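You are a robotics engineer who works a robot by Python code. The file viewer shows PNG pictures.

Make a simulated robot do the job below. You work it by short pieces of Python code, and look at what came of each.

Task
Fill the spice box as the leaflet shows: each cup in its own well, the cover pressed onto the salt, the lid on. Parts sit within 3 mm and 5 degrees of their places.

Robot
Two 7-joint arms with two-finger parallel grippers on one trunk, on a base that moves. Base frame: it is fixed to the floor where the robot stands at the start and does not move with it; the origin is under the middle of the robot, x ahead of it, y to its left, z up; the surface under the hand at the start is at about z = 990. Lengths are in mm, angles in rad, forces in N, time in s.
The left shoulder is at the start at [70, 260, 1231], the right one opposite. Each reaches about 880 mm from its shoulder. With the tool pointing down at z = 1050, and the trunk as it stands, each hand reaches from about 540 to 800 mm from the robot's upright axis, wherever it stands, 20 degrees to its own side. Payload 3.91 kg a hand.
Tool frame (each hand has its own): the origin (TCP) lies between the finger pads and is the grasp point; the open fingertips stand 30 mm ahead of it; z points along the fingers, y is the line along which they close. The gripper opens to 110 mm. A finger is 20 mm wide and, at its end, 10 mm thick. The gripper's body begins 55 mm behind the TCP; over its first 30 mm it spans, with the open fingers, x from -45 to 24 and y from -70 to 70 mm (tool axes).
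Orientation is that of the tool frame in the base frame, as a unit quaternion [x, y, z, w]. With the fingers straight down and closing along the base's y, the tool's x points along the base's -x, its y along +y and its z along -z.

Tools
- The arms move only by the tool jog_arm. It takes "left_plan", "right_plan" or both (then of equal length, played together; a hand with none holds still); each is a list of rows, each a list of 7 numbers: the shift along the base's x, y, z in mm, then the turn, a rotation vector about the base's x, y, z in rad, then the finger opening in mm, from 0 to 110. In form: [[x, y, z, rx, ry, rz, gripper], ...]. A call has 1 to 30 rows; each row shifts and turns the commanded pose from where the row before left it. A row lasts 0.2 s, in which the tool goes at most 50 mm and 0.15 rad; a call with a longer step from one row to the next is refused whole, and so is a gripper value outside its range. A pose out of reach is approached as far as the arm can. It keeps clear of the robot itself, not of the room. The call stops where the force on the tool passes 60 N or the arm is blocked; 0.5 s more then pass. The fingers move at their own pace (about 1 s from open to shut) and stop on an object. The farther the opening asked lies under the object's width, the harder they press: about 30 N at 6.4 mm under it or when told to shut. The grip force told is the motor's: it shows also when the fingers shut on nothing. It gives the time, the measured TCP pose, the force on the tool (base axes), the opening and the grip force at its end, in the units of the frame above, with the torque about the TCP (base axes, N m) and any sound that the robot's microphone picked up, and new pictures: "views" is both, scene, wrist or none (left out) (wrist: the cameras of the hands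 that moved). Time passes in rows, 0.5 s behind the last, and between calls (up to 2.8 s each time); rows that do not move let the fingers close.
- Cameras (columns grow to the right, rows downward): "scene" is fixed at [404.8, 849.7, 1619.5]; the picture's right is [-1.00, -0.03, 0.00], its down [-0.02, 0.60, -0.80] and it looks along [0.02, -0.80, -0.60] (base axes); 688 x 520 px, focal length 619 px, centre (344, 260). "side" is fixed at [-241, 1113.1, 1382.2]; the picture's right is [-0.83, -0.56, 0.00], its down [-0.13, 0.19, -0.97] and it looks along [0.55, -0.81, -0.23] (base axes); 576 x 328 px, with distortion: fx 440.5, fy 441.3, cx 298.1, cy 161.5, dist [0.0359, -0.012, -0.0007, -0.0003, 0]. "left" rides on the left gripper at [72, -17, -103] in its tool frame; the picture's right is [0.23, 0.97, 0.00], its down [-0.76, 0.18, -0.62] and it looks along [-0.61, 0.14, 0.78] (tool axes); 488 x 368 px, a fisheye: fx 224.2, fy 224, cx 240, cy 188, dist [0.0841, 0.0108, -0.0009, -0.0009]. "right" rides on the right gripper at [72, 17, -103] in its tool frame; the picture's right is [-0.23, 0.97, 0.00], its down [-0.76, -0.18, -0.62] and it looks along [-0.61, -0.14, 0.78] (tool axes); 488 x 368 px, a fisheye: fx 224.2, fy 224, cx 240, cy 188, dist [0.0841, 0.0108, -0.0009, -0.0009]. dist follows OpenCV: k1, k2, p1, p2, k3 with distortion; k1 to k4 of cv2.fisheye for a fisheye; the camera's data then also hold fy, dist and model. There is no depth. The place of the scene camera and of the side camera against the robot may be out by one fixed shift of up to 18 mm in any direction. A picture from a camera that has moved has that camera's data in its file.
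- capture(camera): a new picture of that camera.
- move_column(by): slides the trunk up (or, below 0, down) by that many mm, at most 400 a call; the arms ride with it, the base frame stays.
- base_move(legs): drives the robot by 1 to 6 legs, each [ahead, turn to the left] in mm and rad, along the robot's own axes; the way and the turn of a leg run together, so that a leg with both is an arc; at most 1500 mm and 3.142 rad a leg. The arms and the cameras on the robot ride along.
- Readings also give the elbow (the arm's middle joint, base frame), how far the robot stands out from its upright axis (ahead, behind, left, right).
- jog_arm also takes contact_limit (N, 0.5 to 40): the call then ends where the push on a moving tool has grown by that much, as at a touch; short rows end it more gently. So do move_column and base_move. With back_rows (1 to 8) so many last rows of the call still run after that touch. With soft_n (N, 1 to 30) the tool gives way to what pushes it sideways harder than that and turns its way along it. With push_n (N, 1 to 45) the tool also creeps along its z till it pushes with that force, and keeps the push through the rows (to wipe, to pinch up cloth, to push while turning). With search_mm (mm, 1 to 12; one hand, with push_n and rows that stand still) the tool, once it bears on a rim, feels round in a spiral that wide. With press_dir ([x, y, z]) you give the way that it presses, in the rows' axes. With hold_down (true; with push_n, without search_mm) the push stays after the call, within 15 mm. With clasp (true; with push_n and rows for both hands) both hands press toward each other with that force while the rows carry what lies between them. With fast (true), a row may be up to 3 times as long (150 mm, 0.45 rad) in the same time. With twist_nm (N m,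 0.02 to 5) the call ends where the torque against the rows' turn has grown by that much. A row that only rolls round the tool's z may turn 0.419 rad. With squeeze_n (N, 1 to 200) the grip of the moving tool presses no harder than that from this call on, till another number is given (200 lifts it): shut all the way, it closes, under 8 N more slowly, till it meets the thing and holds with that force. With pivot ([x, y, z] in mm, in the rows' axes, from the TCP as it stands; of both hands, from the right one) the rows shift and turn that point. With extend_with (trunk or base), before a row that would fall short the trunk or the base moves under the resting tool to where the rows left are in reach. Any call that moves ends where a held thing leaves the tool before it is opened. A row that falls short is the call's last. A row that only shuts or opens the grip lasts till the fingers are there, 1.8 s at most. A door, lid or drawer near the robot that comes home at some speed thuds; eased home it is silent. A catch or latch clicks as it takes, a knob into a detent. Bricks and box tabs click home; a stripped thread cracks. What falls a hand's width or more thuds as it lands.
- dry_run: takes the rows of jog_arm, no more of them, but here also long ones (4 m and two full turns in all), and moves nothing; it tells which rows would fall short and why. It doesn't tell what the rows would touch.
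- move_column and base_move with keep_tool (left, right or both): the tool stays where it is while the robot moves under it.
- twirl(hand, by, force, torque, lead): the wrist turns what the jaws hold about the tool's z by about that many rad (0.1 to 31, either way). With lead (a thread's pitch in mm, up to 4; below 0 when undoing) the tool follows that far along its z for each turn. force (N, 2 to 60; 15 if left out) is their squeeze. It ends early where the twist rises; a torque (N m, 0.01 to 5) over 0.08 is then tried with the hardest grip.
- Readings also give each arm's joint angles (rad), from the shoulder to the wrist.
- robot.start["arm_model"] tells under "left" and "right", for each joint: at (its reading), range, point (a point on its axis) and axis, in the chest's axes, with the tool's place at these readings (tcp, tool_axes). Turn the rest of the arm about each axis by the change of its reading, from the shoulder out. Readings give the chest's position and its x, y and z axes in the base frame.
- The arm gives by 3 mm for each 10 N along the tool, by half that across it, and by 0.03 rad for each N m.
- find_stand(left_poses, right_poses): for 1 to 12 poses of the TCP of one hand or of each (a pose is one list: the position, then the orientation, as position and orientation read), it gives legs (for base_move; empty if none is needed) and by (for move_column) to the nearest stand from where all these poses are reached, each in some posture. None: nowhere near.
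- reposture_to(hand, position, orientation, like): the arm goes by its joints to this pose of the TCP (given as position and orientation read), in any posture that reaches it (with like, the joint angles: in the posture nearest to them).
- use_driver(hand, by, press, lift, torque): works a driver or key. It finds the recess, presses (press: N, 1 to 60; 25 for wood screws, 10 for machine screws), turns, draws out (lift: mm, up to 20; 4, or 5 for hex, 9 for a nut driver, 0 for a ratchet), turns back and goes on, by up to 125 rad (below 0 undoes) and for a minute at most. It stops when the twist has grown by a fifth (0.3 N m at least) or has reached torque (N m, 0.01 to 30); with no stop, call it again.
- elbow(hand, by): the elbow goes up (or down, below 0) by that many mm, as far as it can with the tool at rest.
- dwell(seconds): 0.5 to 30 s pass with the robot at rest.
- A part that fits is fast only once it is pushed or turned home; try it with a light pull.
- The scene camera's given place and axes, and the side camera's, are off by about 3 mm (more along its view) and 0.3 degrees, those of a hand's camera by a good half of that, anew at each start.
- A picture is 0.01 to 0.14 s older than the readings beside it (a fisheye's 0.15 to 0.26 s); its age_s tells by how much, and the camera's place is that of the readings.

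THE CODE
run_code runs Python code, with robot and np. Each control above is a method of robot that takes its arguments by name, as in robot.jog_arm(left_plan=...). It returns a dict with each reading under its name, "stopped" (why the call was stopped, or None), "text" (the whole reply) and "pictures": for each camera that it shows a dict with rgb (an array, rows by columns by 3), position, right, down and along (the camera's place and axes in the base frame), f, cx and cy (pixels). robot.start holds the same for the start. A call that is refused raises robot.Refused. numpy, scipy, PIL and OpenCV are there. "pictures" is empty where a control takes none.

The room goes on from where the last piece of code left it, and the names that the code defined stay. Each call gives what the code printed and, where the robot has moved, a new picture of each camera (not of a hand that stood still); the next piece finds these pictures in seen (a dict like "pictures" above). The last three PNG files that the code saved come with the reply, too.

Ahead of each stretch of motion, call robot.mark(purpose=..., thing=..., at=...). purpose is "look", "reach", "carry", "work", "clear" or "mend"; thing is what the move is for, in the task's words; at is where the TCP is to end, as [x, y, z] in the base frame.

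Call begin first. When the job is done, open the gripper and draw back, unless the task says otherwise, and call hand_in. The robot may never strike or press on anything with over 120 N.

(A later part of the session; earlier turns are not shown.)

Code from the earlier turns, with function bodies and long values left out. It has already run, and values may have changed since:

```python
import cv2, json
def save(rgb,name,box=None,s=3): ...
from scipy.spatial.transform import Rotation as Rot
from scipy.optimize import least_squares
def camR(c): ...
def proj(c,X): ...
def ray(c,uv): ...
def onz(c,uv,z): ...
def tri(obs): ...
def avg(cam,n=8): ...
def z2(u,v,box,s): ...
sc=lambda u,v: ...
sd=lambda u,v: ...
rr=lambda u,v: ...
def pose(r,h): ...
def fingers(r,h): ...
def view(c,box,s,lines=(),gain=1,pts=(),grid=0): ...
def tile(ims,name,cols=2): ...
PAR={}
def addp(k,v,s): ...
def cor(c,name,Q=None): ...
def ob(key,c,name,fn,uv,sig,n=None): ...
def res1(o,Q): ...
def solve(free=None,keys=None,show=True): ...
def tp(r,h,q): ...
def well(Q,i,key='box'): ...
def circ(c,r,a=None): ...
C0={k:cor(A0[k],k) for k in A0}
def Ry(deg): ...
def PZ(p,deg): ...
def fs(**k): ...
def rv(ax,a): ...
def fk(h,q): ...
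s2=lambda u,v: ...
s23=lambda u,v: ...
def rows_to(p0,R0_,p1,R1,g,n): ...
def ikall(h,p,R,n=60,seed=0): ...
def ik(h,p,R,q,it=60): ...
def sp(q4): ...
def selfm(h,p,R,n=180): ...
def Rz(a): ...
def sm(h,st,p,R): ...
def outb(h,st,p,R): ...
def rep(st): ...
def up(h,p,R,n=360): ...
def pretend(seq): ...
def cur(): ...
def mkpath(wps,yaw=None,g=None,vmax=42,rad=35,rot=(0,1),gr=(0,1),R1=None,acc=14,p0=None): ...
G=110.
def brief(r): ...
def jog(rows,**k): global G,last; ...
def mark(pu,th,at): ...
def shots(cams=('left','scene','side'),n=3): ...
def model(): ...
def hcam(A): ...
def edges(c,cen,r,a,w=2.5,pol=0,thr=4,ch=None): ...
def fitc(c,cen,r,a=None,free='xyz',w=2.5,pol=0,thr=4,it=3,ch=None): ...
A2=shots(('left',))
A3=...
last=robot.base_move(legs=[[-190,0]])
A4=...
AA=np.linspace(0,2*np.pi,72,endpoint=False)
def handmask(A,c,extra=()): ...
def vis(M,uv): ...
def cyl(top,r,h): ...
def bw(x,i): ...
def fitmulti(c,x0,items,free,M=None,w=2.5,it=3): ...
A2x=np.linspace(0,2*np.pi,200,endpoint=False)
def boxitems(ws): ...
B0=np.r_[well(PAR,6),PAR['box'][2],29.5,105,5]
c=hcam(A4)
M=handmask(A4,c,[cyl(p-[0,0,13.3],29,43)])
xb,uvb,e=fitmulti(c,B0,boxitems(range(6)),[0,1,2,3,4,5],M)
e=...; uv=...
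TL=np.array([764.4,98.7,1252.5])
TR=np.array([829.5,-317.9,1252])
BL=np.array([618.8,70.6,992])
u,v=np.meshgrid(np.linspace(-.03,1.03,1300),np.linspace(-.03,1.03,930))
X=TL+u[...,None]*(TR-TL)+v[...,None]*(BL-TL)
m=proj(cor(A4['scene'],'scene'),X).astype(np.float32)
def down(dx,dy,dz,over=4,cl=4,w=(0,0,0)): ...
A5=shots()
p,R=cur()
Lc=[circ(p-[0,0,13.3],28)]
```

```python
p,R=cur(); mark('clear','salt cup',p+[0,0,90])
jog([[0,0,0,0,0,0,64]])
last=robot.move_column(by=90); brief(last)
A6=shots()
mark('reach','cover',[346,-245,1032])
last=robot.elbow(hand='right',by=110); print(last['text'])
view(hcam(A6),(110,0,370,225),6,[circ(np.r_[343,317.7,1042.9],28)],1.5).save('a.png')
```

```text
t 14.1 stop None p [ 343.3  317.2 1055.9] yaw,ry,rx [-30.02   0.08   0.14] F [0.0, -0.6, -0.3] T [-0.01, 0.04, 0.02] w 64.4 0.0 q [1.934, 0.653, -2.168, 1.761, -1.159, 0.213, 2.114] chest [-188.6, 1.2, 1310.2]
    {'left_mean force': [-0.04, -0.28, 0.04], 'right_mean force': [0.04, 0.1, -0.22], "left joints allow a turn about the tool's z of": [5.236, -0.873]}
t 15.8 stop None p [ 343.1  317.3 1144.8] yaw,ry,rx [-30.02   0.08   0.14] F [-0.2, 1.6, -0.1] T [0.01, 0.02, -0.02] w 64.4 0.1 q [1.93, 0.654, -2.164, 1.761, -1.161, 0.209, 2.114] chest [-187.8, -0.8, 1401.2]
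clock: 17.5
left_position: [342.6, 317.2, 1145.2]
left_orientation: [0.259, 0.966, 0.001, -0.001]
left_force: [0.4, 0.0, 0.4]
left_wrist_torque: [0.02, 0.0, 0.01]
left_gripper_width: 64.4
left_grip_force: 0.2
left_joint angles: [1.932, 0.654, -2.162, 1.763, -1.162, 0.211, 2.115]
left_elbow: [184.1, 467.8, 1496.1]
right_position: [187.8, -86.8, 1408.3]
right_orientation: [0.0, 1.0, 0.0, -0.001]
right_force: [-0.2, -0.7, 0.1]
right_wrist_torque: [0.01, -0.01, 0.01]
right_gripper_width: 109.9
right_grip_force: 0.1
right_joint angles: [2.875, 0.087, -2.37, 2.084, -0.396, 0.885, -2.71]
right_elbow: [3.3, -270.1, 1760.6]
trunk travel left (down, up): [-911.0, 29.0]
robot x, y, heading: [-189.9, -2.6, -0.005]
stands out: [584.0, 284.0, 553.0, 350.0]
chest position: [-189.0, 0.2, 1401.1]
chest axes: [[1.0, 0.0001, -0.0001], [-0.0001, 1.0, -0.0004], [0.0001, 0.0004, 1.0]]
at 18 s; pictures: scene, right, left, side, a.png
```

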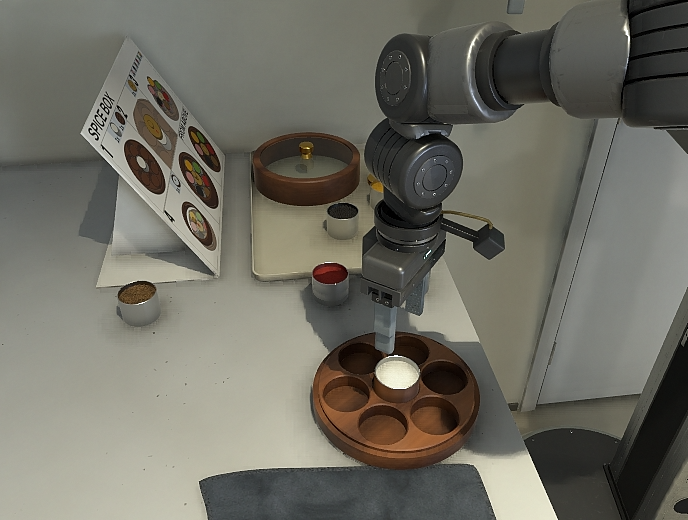

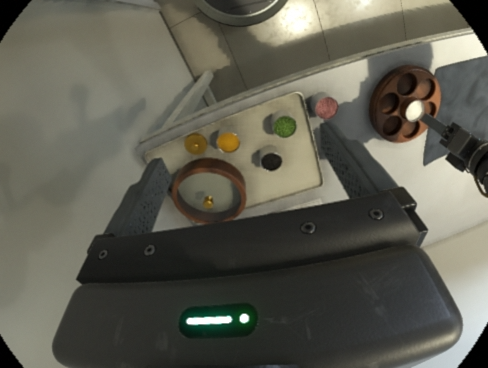

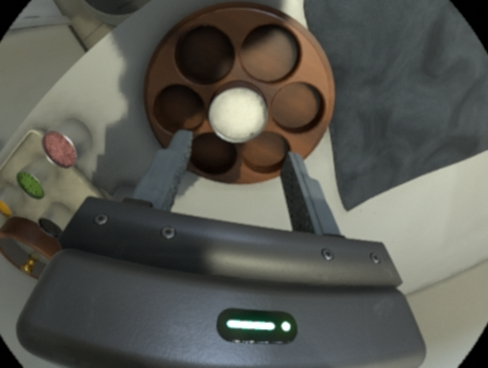

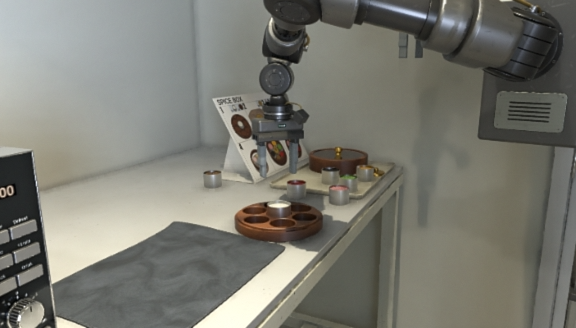

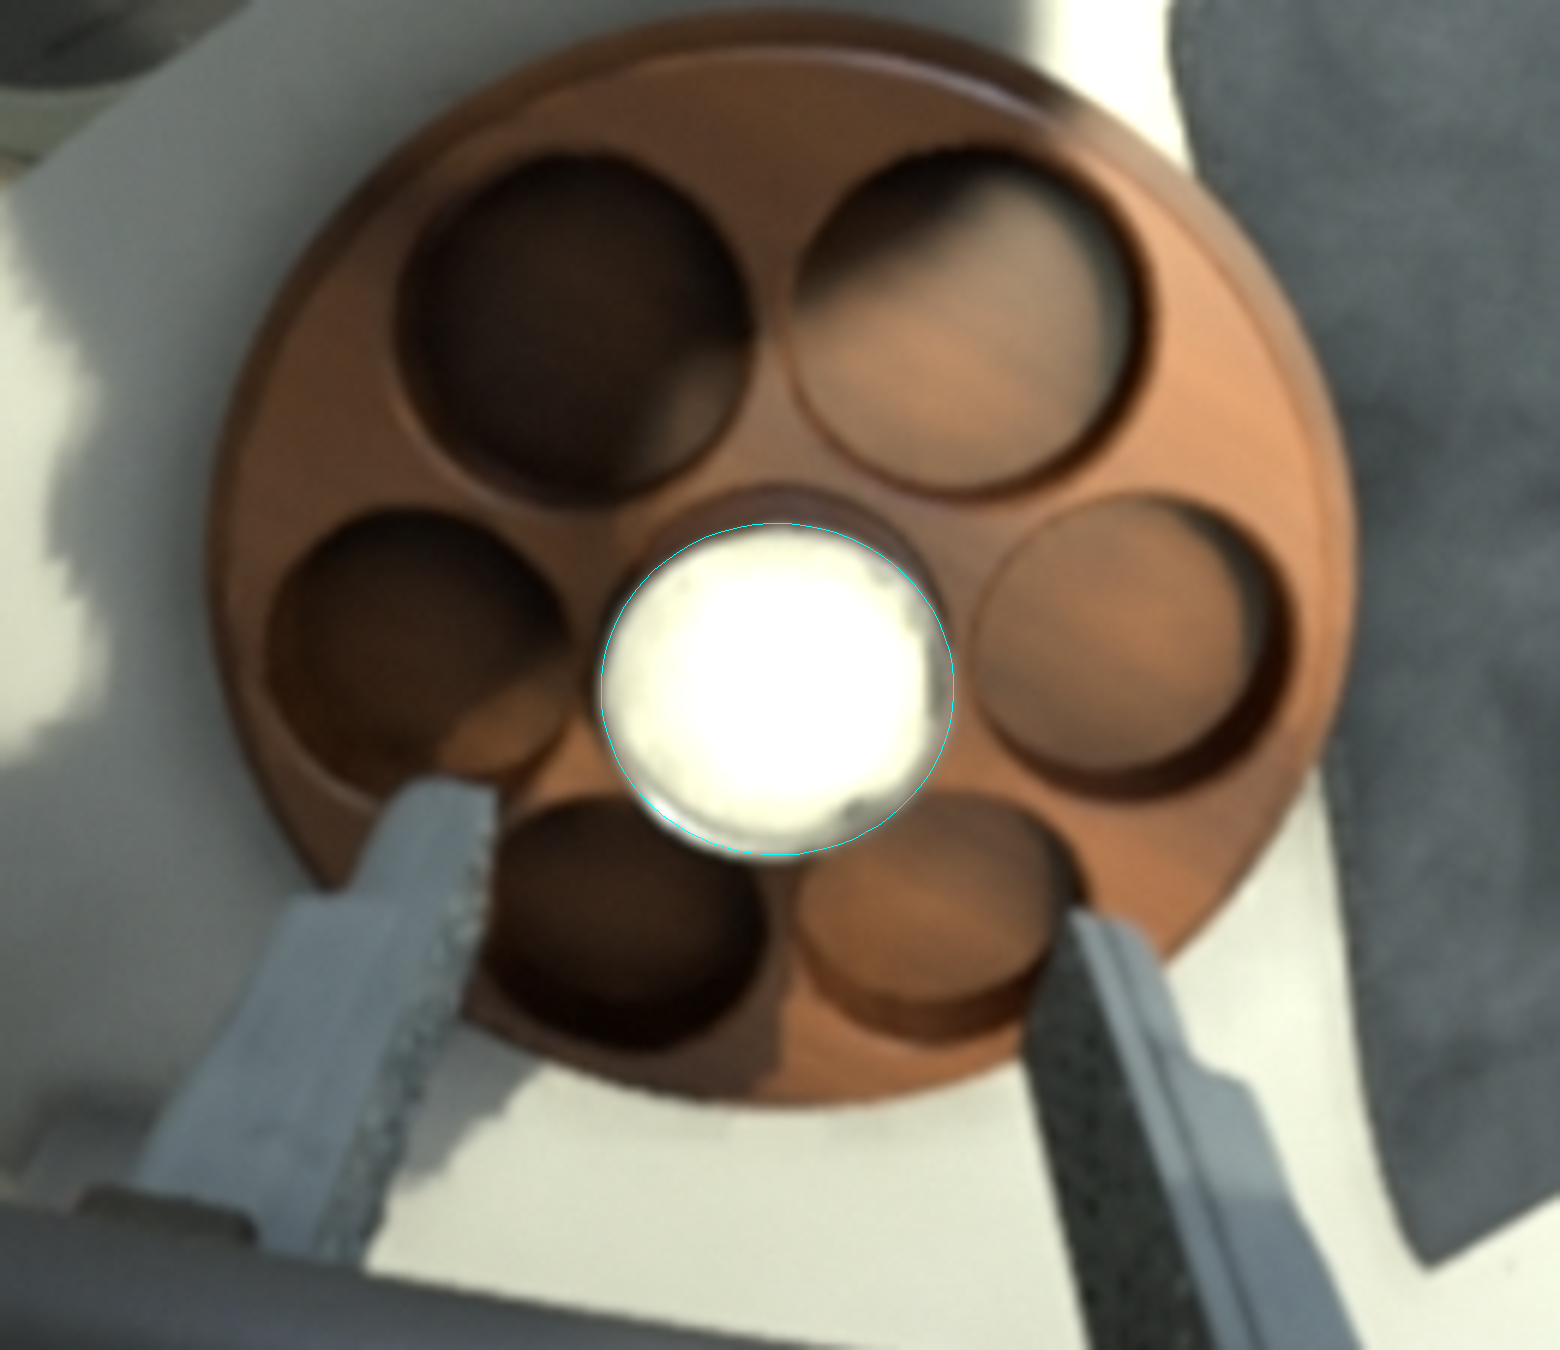

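```python
def chest(r):
    a=np.array(r['chest axes']); return np.array(r['chest position']),np.arctan2(a[0,1],a[0,0])
def pretend(seq):
    p,R=cur(); o,h=chest(last); rows=[]; names=[]
    for nm,st,q,y in seq:
        B=Rz(h)@Rz(np.radians(st[2])).T; p1=B@(np.array(q,float)-[st[0],st[1],0])+[o[0],o[1],0]; R1=B@Ry(y)
        rows+=rows_to(p,R,p1,R1,70,1); p,R=p1,R1; names.append(nm)
    print(list(enumerate(names,1))); print(robot.dry_run(left_plan=rows)['text'])
for hd in(-19,-22,-24):
    S2=(-189,0,hd); print(hd)
    pretend([('m',S2,[420,100,1145],-52),('cu',S2,[346,-245,1110],-52),('c',S2,[346,-245,1028],-52),('cu',S2,[346,-245,1110],-52),('bu',S2,[342,318,1110],-46),('b',S2,[342,318,1065],-46),('w4',S2,[324,257,1110],-66),('w4',S2,[324,257,1055],-66),('w1',S2,[359,380,1120],-66),('w1',S2,[359,380,1055],-66)])
c=hcam(A6); M=handmask(A6,c,[cyl([343,318,1043],29,24)])
print(fitmulti(c,B0,boxitems(range(6)),[0,1,2,3,4,5],M)[::2])
```

```text
-19
[(1, 'm'), (2, 'cu'), (3, 'c'), (4, 'cu'), (5, 'bu'), (6, 'b'), (7, 'w4'), (8, 'w4'), (9, 'w1'), (10, 'w1')]
every row is in reach
-22
[(1, 'm'), (2, 'cu'), (3, 'c'), (4, 'cu'), (5, 'bu'), (6, 'b'), (7, 'w4'), (8, 'w4'), (9, 'w1'), (10, 'w1')]
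every row is in reach
-24
[(1, 'm'), (2, 'cu'), (3, 'c'), (4, 'cu'), (5, 'bu'), (6, 'b'), (7, 'w4'), (8, 'w4'), (9, 'w1'), (10, 'w1')]
every row is in reach
(array([ 344.228,  317.546, 1017.207,    0.245,   29.208,  104.826,    5.   ]), np.float64(0.2))
at 18 s; pictures: scene, side
```

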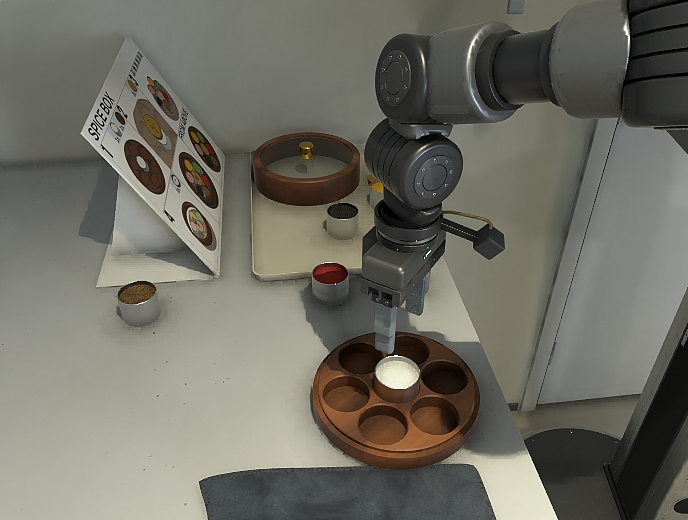

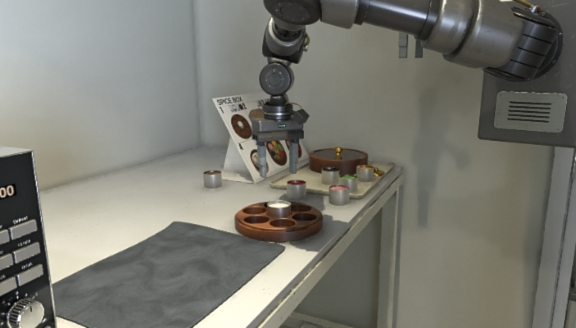

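```python
last=robot.base_move(legs=[[0,float(np.radians(-22))]]); brief(last); print(last['robot x, y, heading'],last['right_elbow'])
if not last['stopped']:
    A7=shots()
    tgt=np.r_[PAR['coverknob'][:2],1058]
    rows=mkpath([tgt+[3,10,50],tgt],-50,34,rad=45,gr=(0,.6))
    print(robot.dry_run(left_plan=rows)['text'])
    jog(rows); print(last['right_elbow'])
    A8=shots(('left','scene','side','right'))
    ck=PAR['coverknob']
    view(hcam(A8),(60,0,420,250),4,model()+[circ(ck,8),circ(ck-[0,0,10],30)],1.5).save('a.png')
```

```text
t 19.3 stop None p [ 423.1   95.6 1145.6] yaw,ry,rx [-51.85   0.    -0.  ] F [0.3, -0.2, 0.5] T [-0.04, 0.02, -0.02] w 64.4 0.1 q [1.93, 0.656, -2.162, 1.763, -1.164, 0.211, 2.114] chest [-188.2, 1.8, 1400.5]
[-188.6, -3.5, -0.392] [-112.2, -325.6, 1756.5]
every row is in reach
t 22.2 stop None p [ 344.2 -246.  1058.1] yaw,ry,rx [-50.16  -0.1    0.21] F [0.4, -0.7, 0.4] T [-0.04, 0.01, 0.02] w 34.6 0.1 q [1.62, -0.257, -2.131, 0.913, -1.131, 0.377, 2.321] chest [-187.5, 0.5, 1402.1]
    {"left joints allow a turn about the tool's z of": [5.585, -0.873]}
[-109.2, -326.6, 1761.3]
at 22 s; pictures: scene, right, left, side, a.png
```

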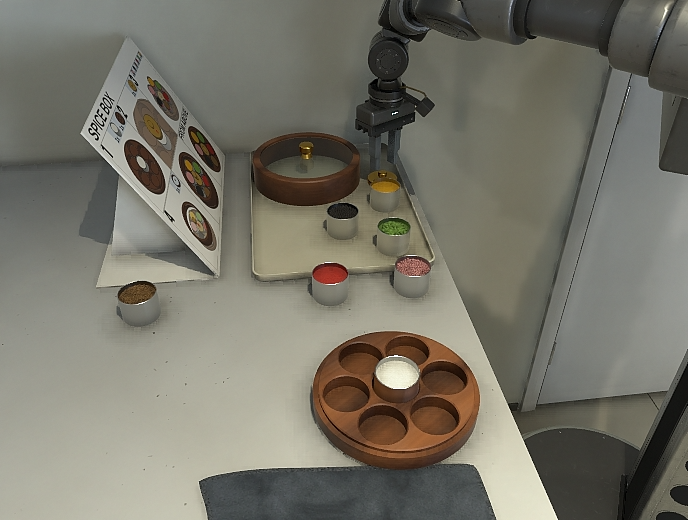

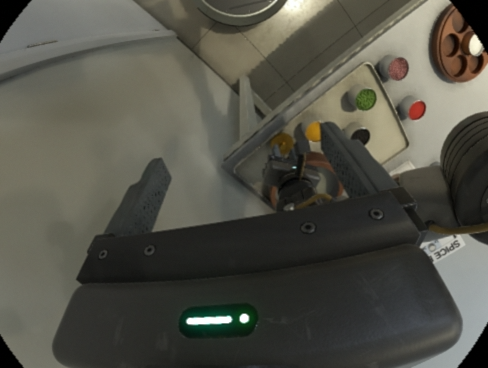

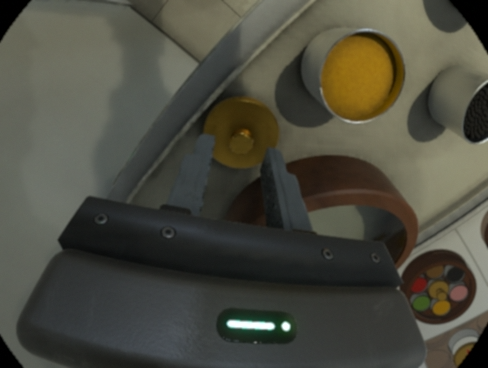

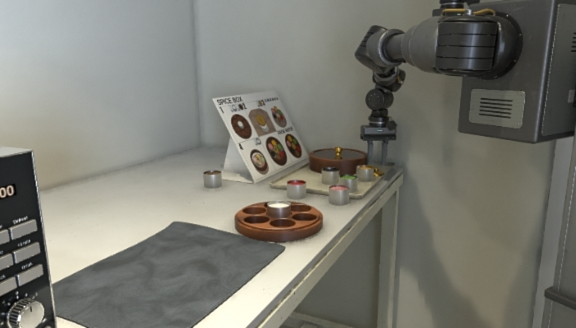

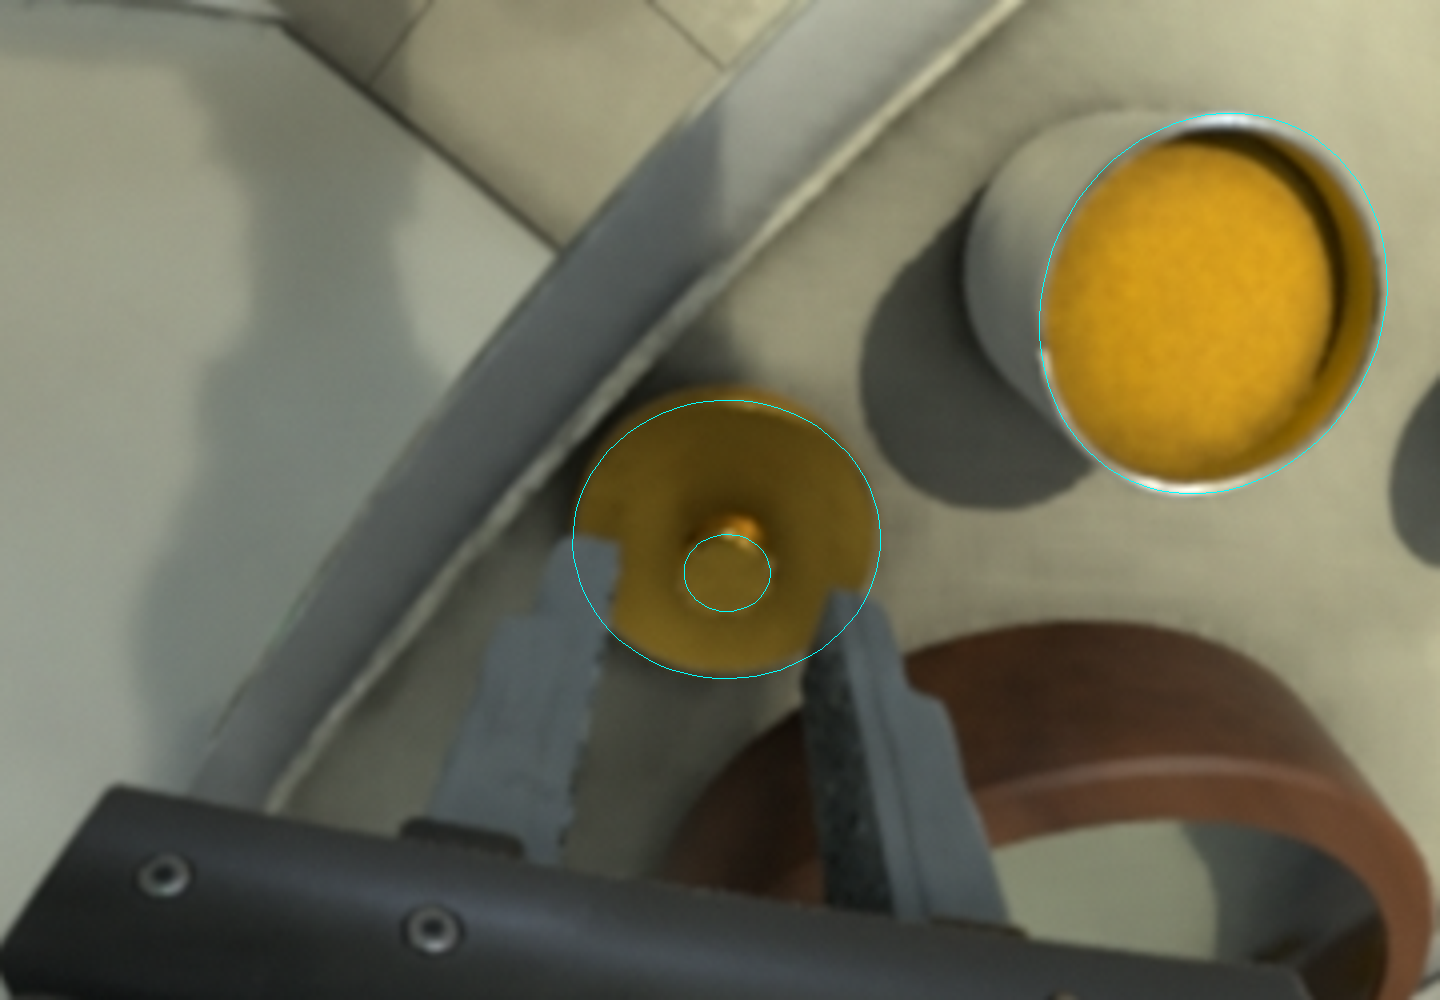

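```python
c=hcam(A8); M=handmask(A8,c); p,R=cur()
ad=np.radians(-50)
far=ad+np.linspace(-1.2,1.2,50); near=ad+np.pi+np.linspace(-1.3,1.3,50)
x,uv,e=fitmulti(c,[346,-244.7,993.3,30,8],[((lambda x:(x[:3]+[0,0,x[4]],x[3])),far,0,3),((lambda x:(x[:3],x[3])),near,0,3)],[0,1,3],M); print(x,e)
L=[circ(x[:3],x[3]),circ(x[:3]+[0,0,x[4]],x[3]),circ(np.r_[x[:2],1012],8)]
print('yellow',fitc(c,np.r_[PAR['yellow'],1036],26.8,free='xyz',pol=1,ch=[0,0,1])[::2])
F=fingers(last,'left')
tile([view(c,(195,88,285,178),9,L,1.8,pts=uv),view(c,(220,120,265,165),18,[],2.2),view(cor(A8['scene'],'scene'),(360,150,405,195),18,L+F,1.5),view(cor(A8['side'],'side'),(360,155,390,185),27,L+F,1.5)],'a.png')
view(c,(390,235,488,335),10,[],2).save('b.png')
```

```text
[ 345.09  -244.922  993.3     29.705    8.   ] 0.2
yellow (array([ 344.13 , -154.321, 1034.128,   26.8  ]), np.float64(0.2))
at 22 s; pictures: a.png, b.png
```

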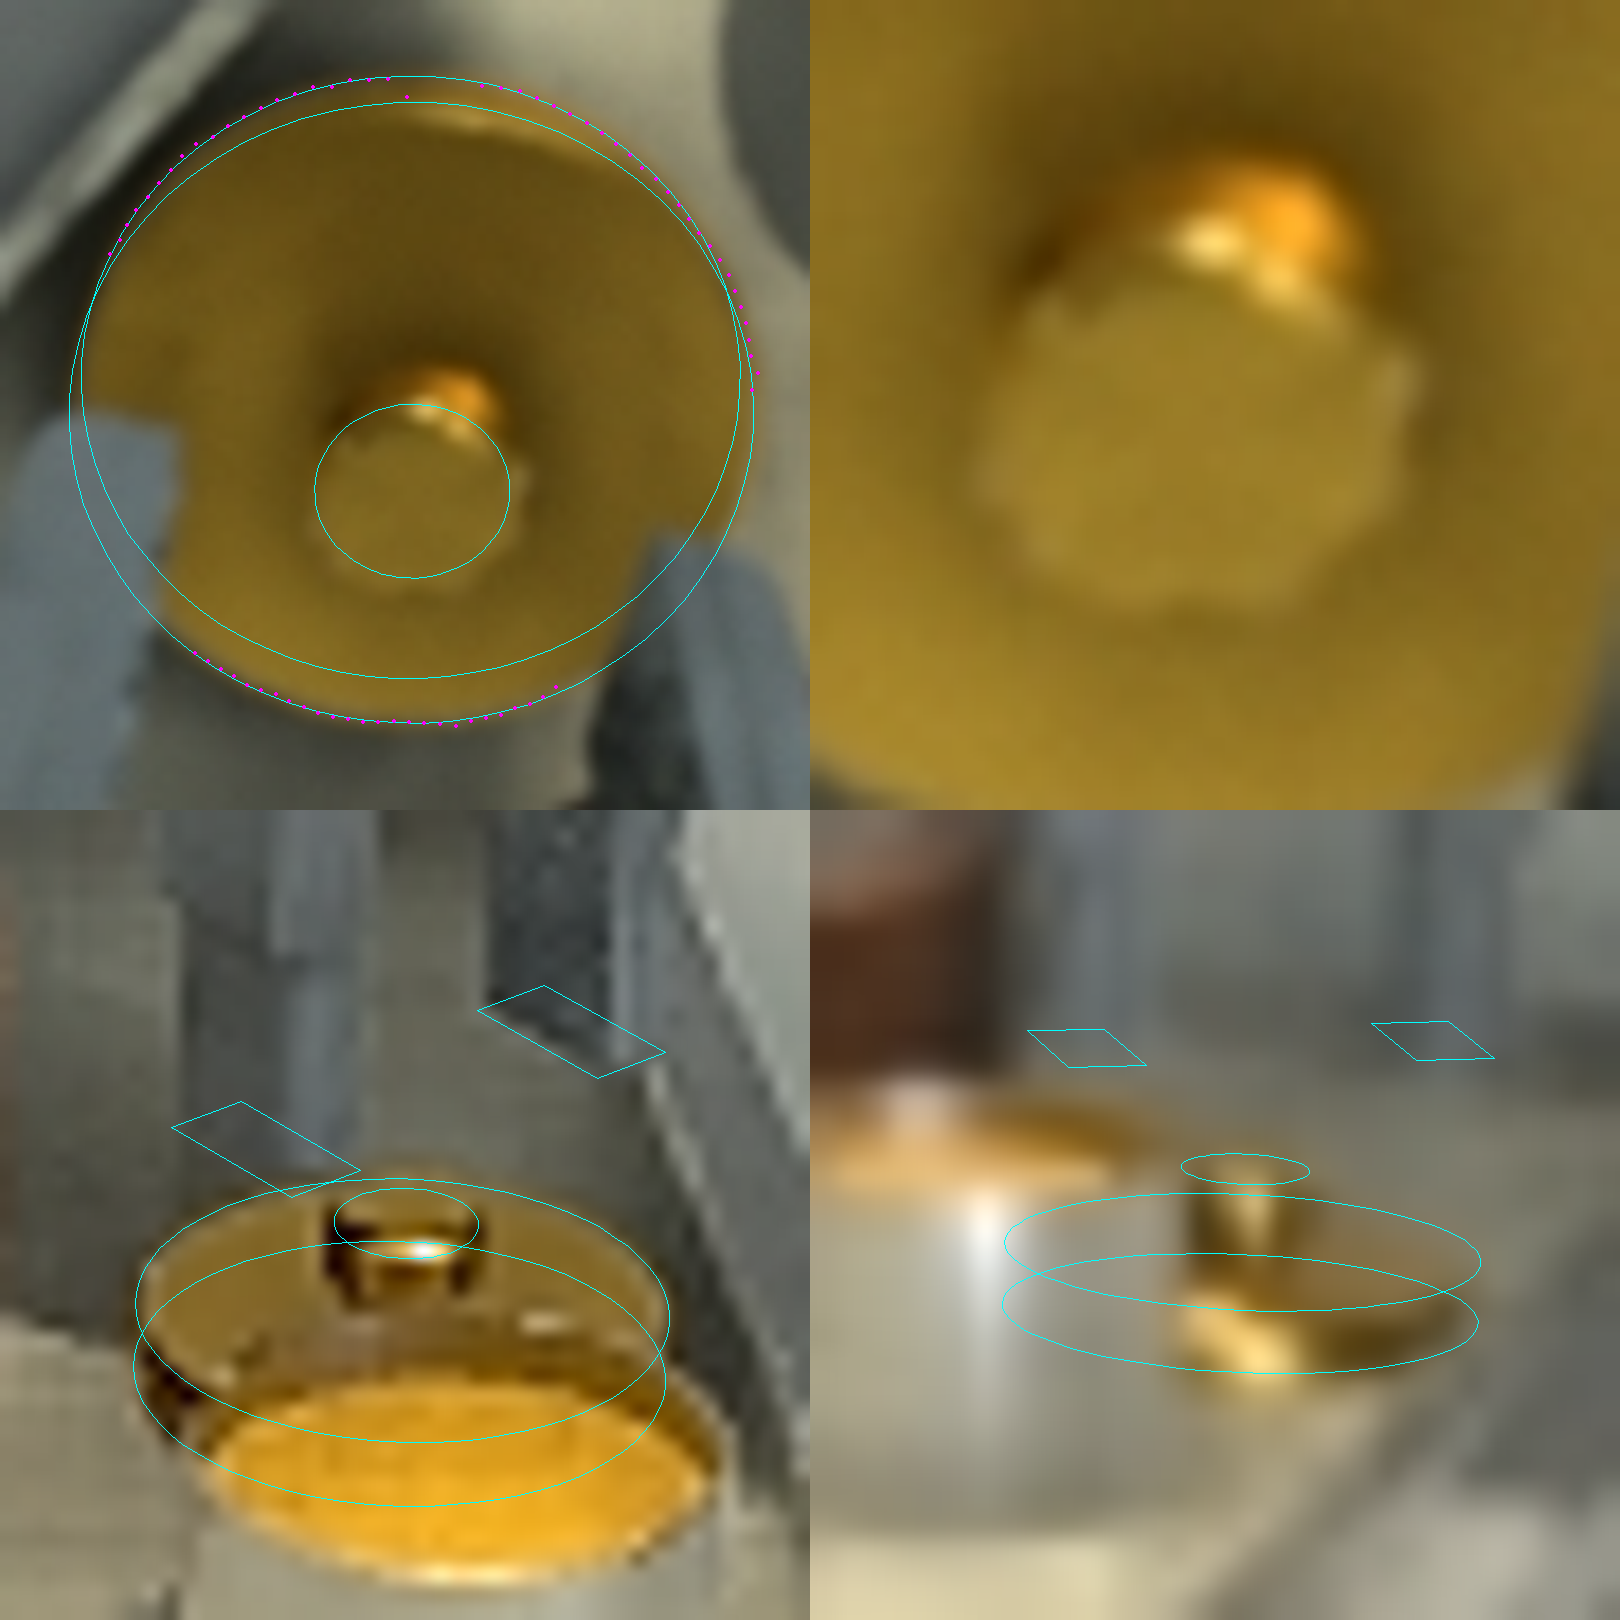

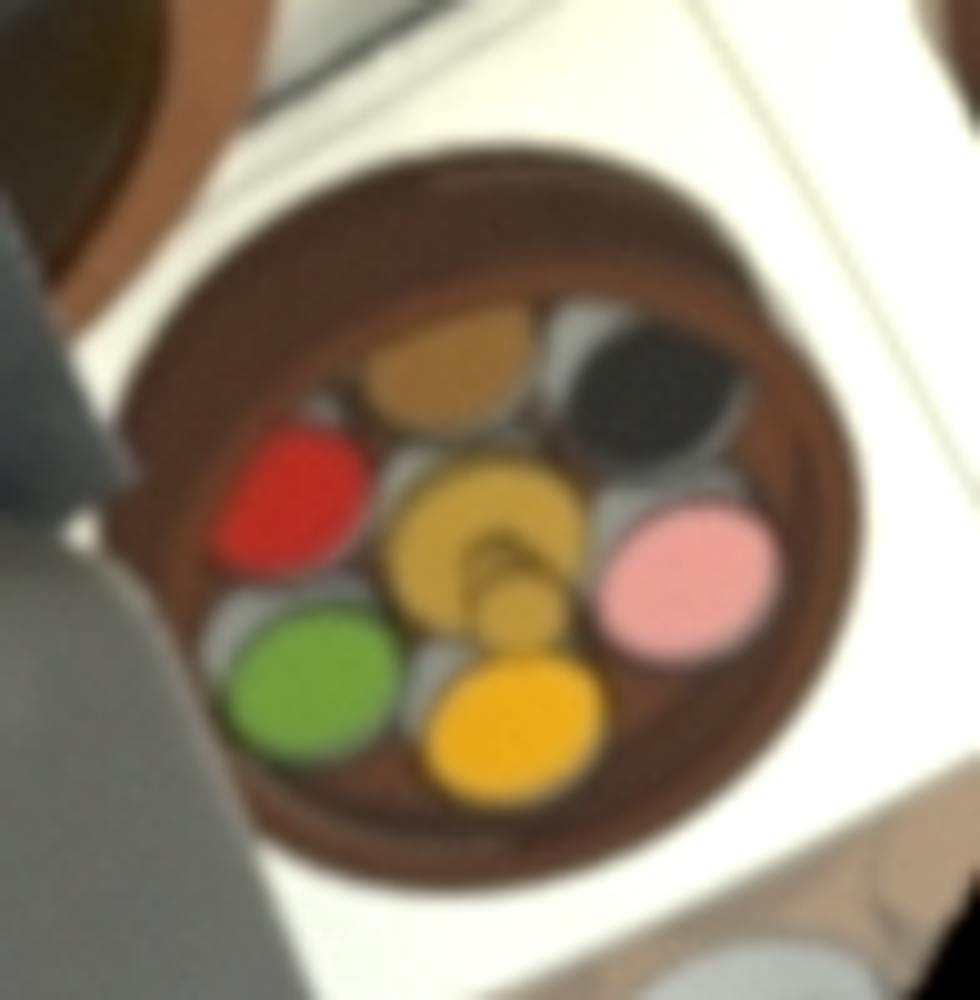

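```python
p,R=cur(); d=np.array([345.5,-245.2])-p[:2]; w=Rot.from_matrix(Ry(-50.16)@R.T).as_rotvec()*.7
rows=[[d[0],d[1],-4.5,*w,G]]+[[0,0,-4.9,0,0,0,G]]*4+[[0,0,-1,0,0,0,G]]*6+[[0,0,.6,0,0,0,G],[0,0,0,0,0,0,0]]
r=jog([[float(v) for v in q] for q in rows],contact_limit=2.5,back_rows=2,squeeze_n=200)
A9=shots(('left',))
p,R=cur(); view(hcam(A9),(165,85,315,225),8,[circ(p+R@[0,0,30.6],30),circ(p+R@[0,0,38.6],30),circ(p+R@[0,0,18.6],9)],1.8).save('a.png')
```

```text
t 24.9 stop None p [ 346.4 -245.1 1034.4] yaw,ry,rx [-50.16  -0.05   0.1 ] F [0.4, -0.2, 1.3] T [-0.05, 0.01, 0.0] w 16.4 30.4 q [1.567, -0.272, -2.159, 0.853, -1.107, 0.37, 2.295] chest [-187.4, 0.8, 1402.1]
    {"left joints allow a turn about the tool's z of": [5.585, -1.047], 'a touch in row 8; it went on from row 12': ''}
at 25 s; pictures: scene, left, side, a.png
```

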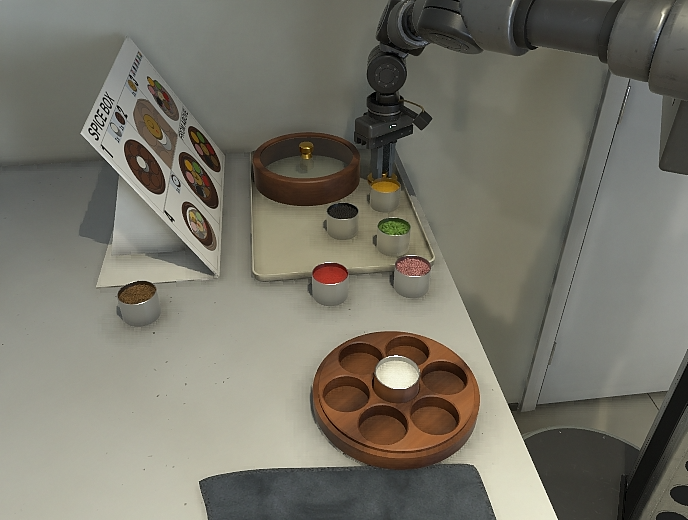

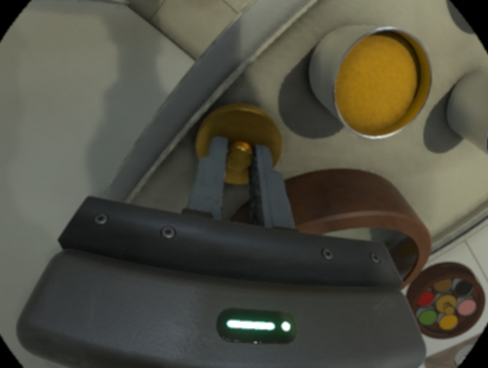

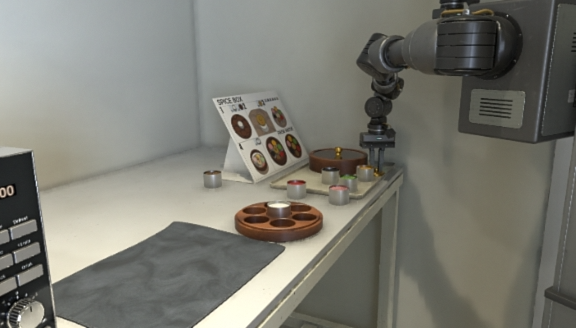

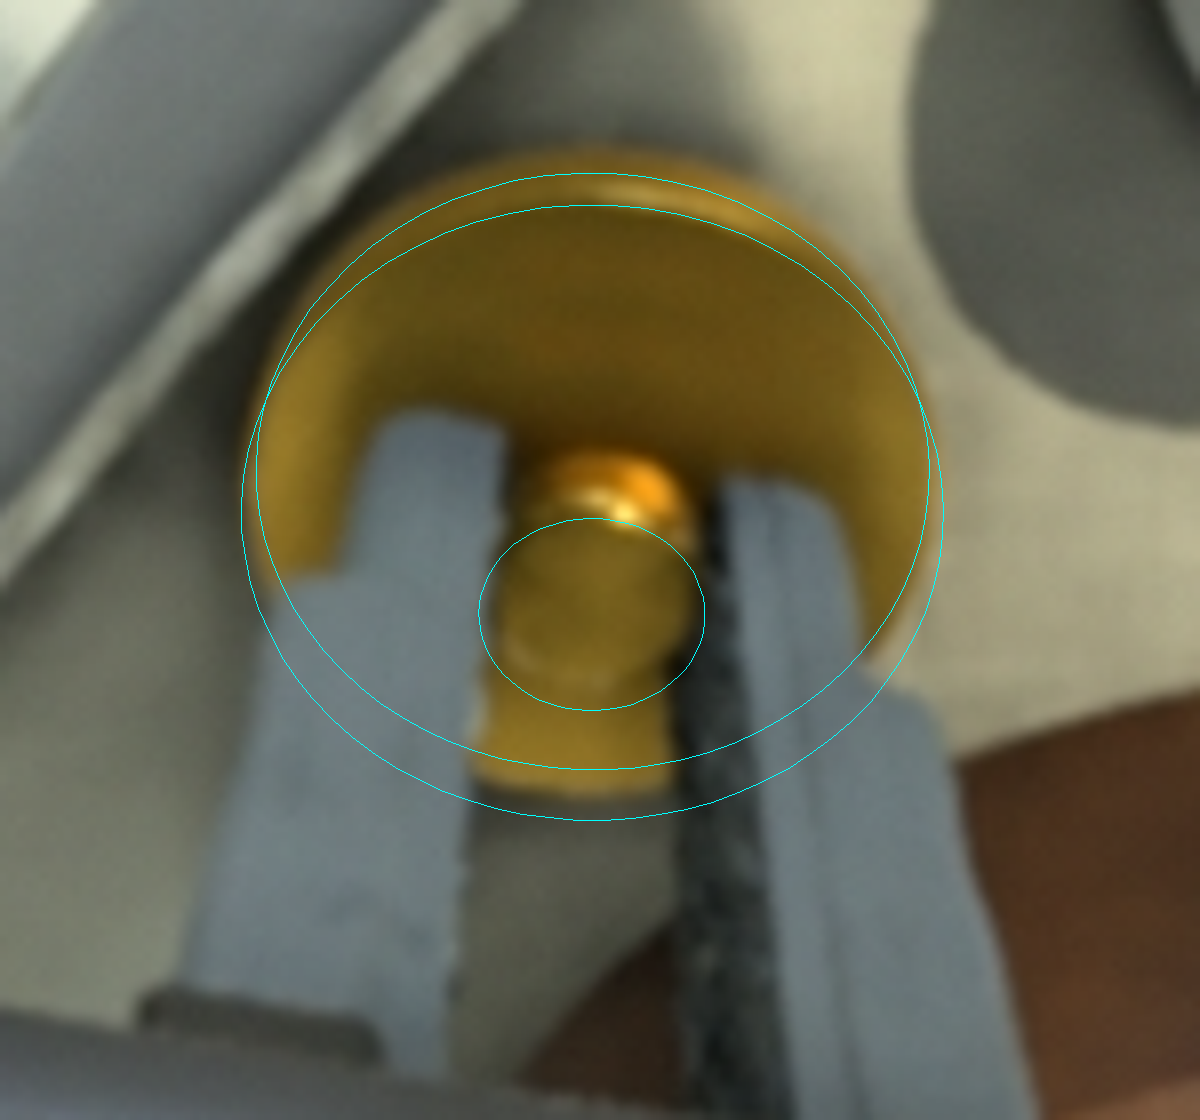

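```python
p,R=cur(); BOX=np.array([343.2,317.6]); tgt=np.r_[BOX,1090]-Ry(-46)@[2,0,0]
mark('carry','cover',np.r_[tgt[:2],1076])
jog(mkpath([p+[0,0,78],tgt+[0,0,24],tgt],-46,rad=30))
A10=shots(('left','scene','side','right'))
p,R=cur(); cv_=p+R@[2,0,31]; Lc=[circ(cv_,30),circ(cv_-[0,0,8.5],30),circ(np.r_[BOX,1043],28)]
c=hcam(A10); M=handmask(A10,c,[cyl(cv_,31,42)])
xb,uvb,e=fitmulti(c,B0,boxitems(range(6)),[0,1,2,3,4,5],M); print('box',xb,e)
view(c,(110,0,370,225),6,Lc,1.6,pts=uvb).save('a.png')
tile([view(cor(A10['scene'],'scene'),(360,325,440,405),10,[]),view(cor(A10['side'],'side'),(258,182,298,222),20,[]),view(cor(A8['scene'],'scene'),(360,325,440,405),10,Lc),view(cor(A10['side'],'side'),(258,182,298,222),20,Lc)],'b.png')
```

```text
t 29.2 stop None p [ 347.5  317.  1088.5] yaw,ry,rx [-45.9    0.15  -0.06] F [0.5, 0.5, -0.6] T [-0.02, 0.02, -0.01] w 16.4 29.9 q [1.897, 1.306, -2.169, 2.033, -1.281, -0.045, 1.847] chest [-187.0, 0.9, 1402.0]
    {"left joints allow a turn about the tool's z of": [4.887, -1.047]}
box [ 343.546  315.806 1016.804    0.249   29.153  105.031    5.   ] 0.29
at 29 s; pictures: scene, left, side, a.png, b.png
```

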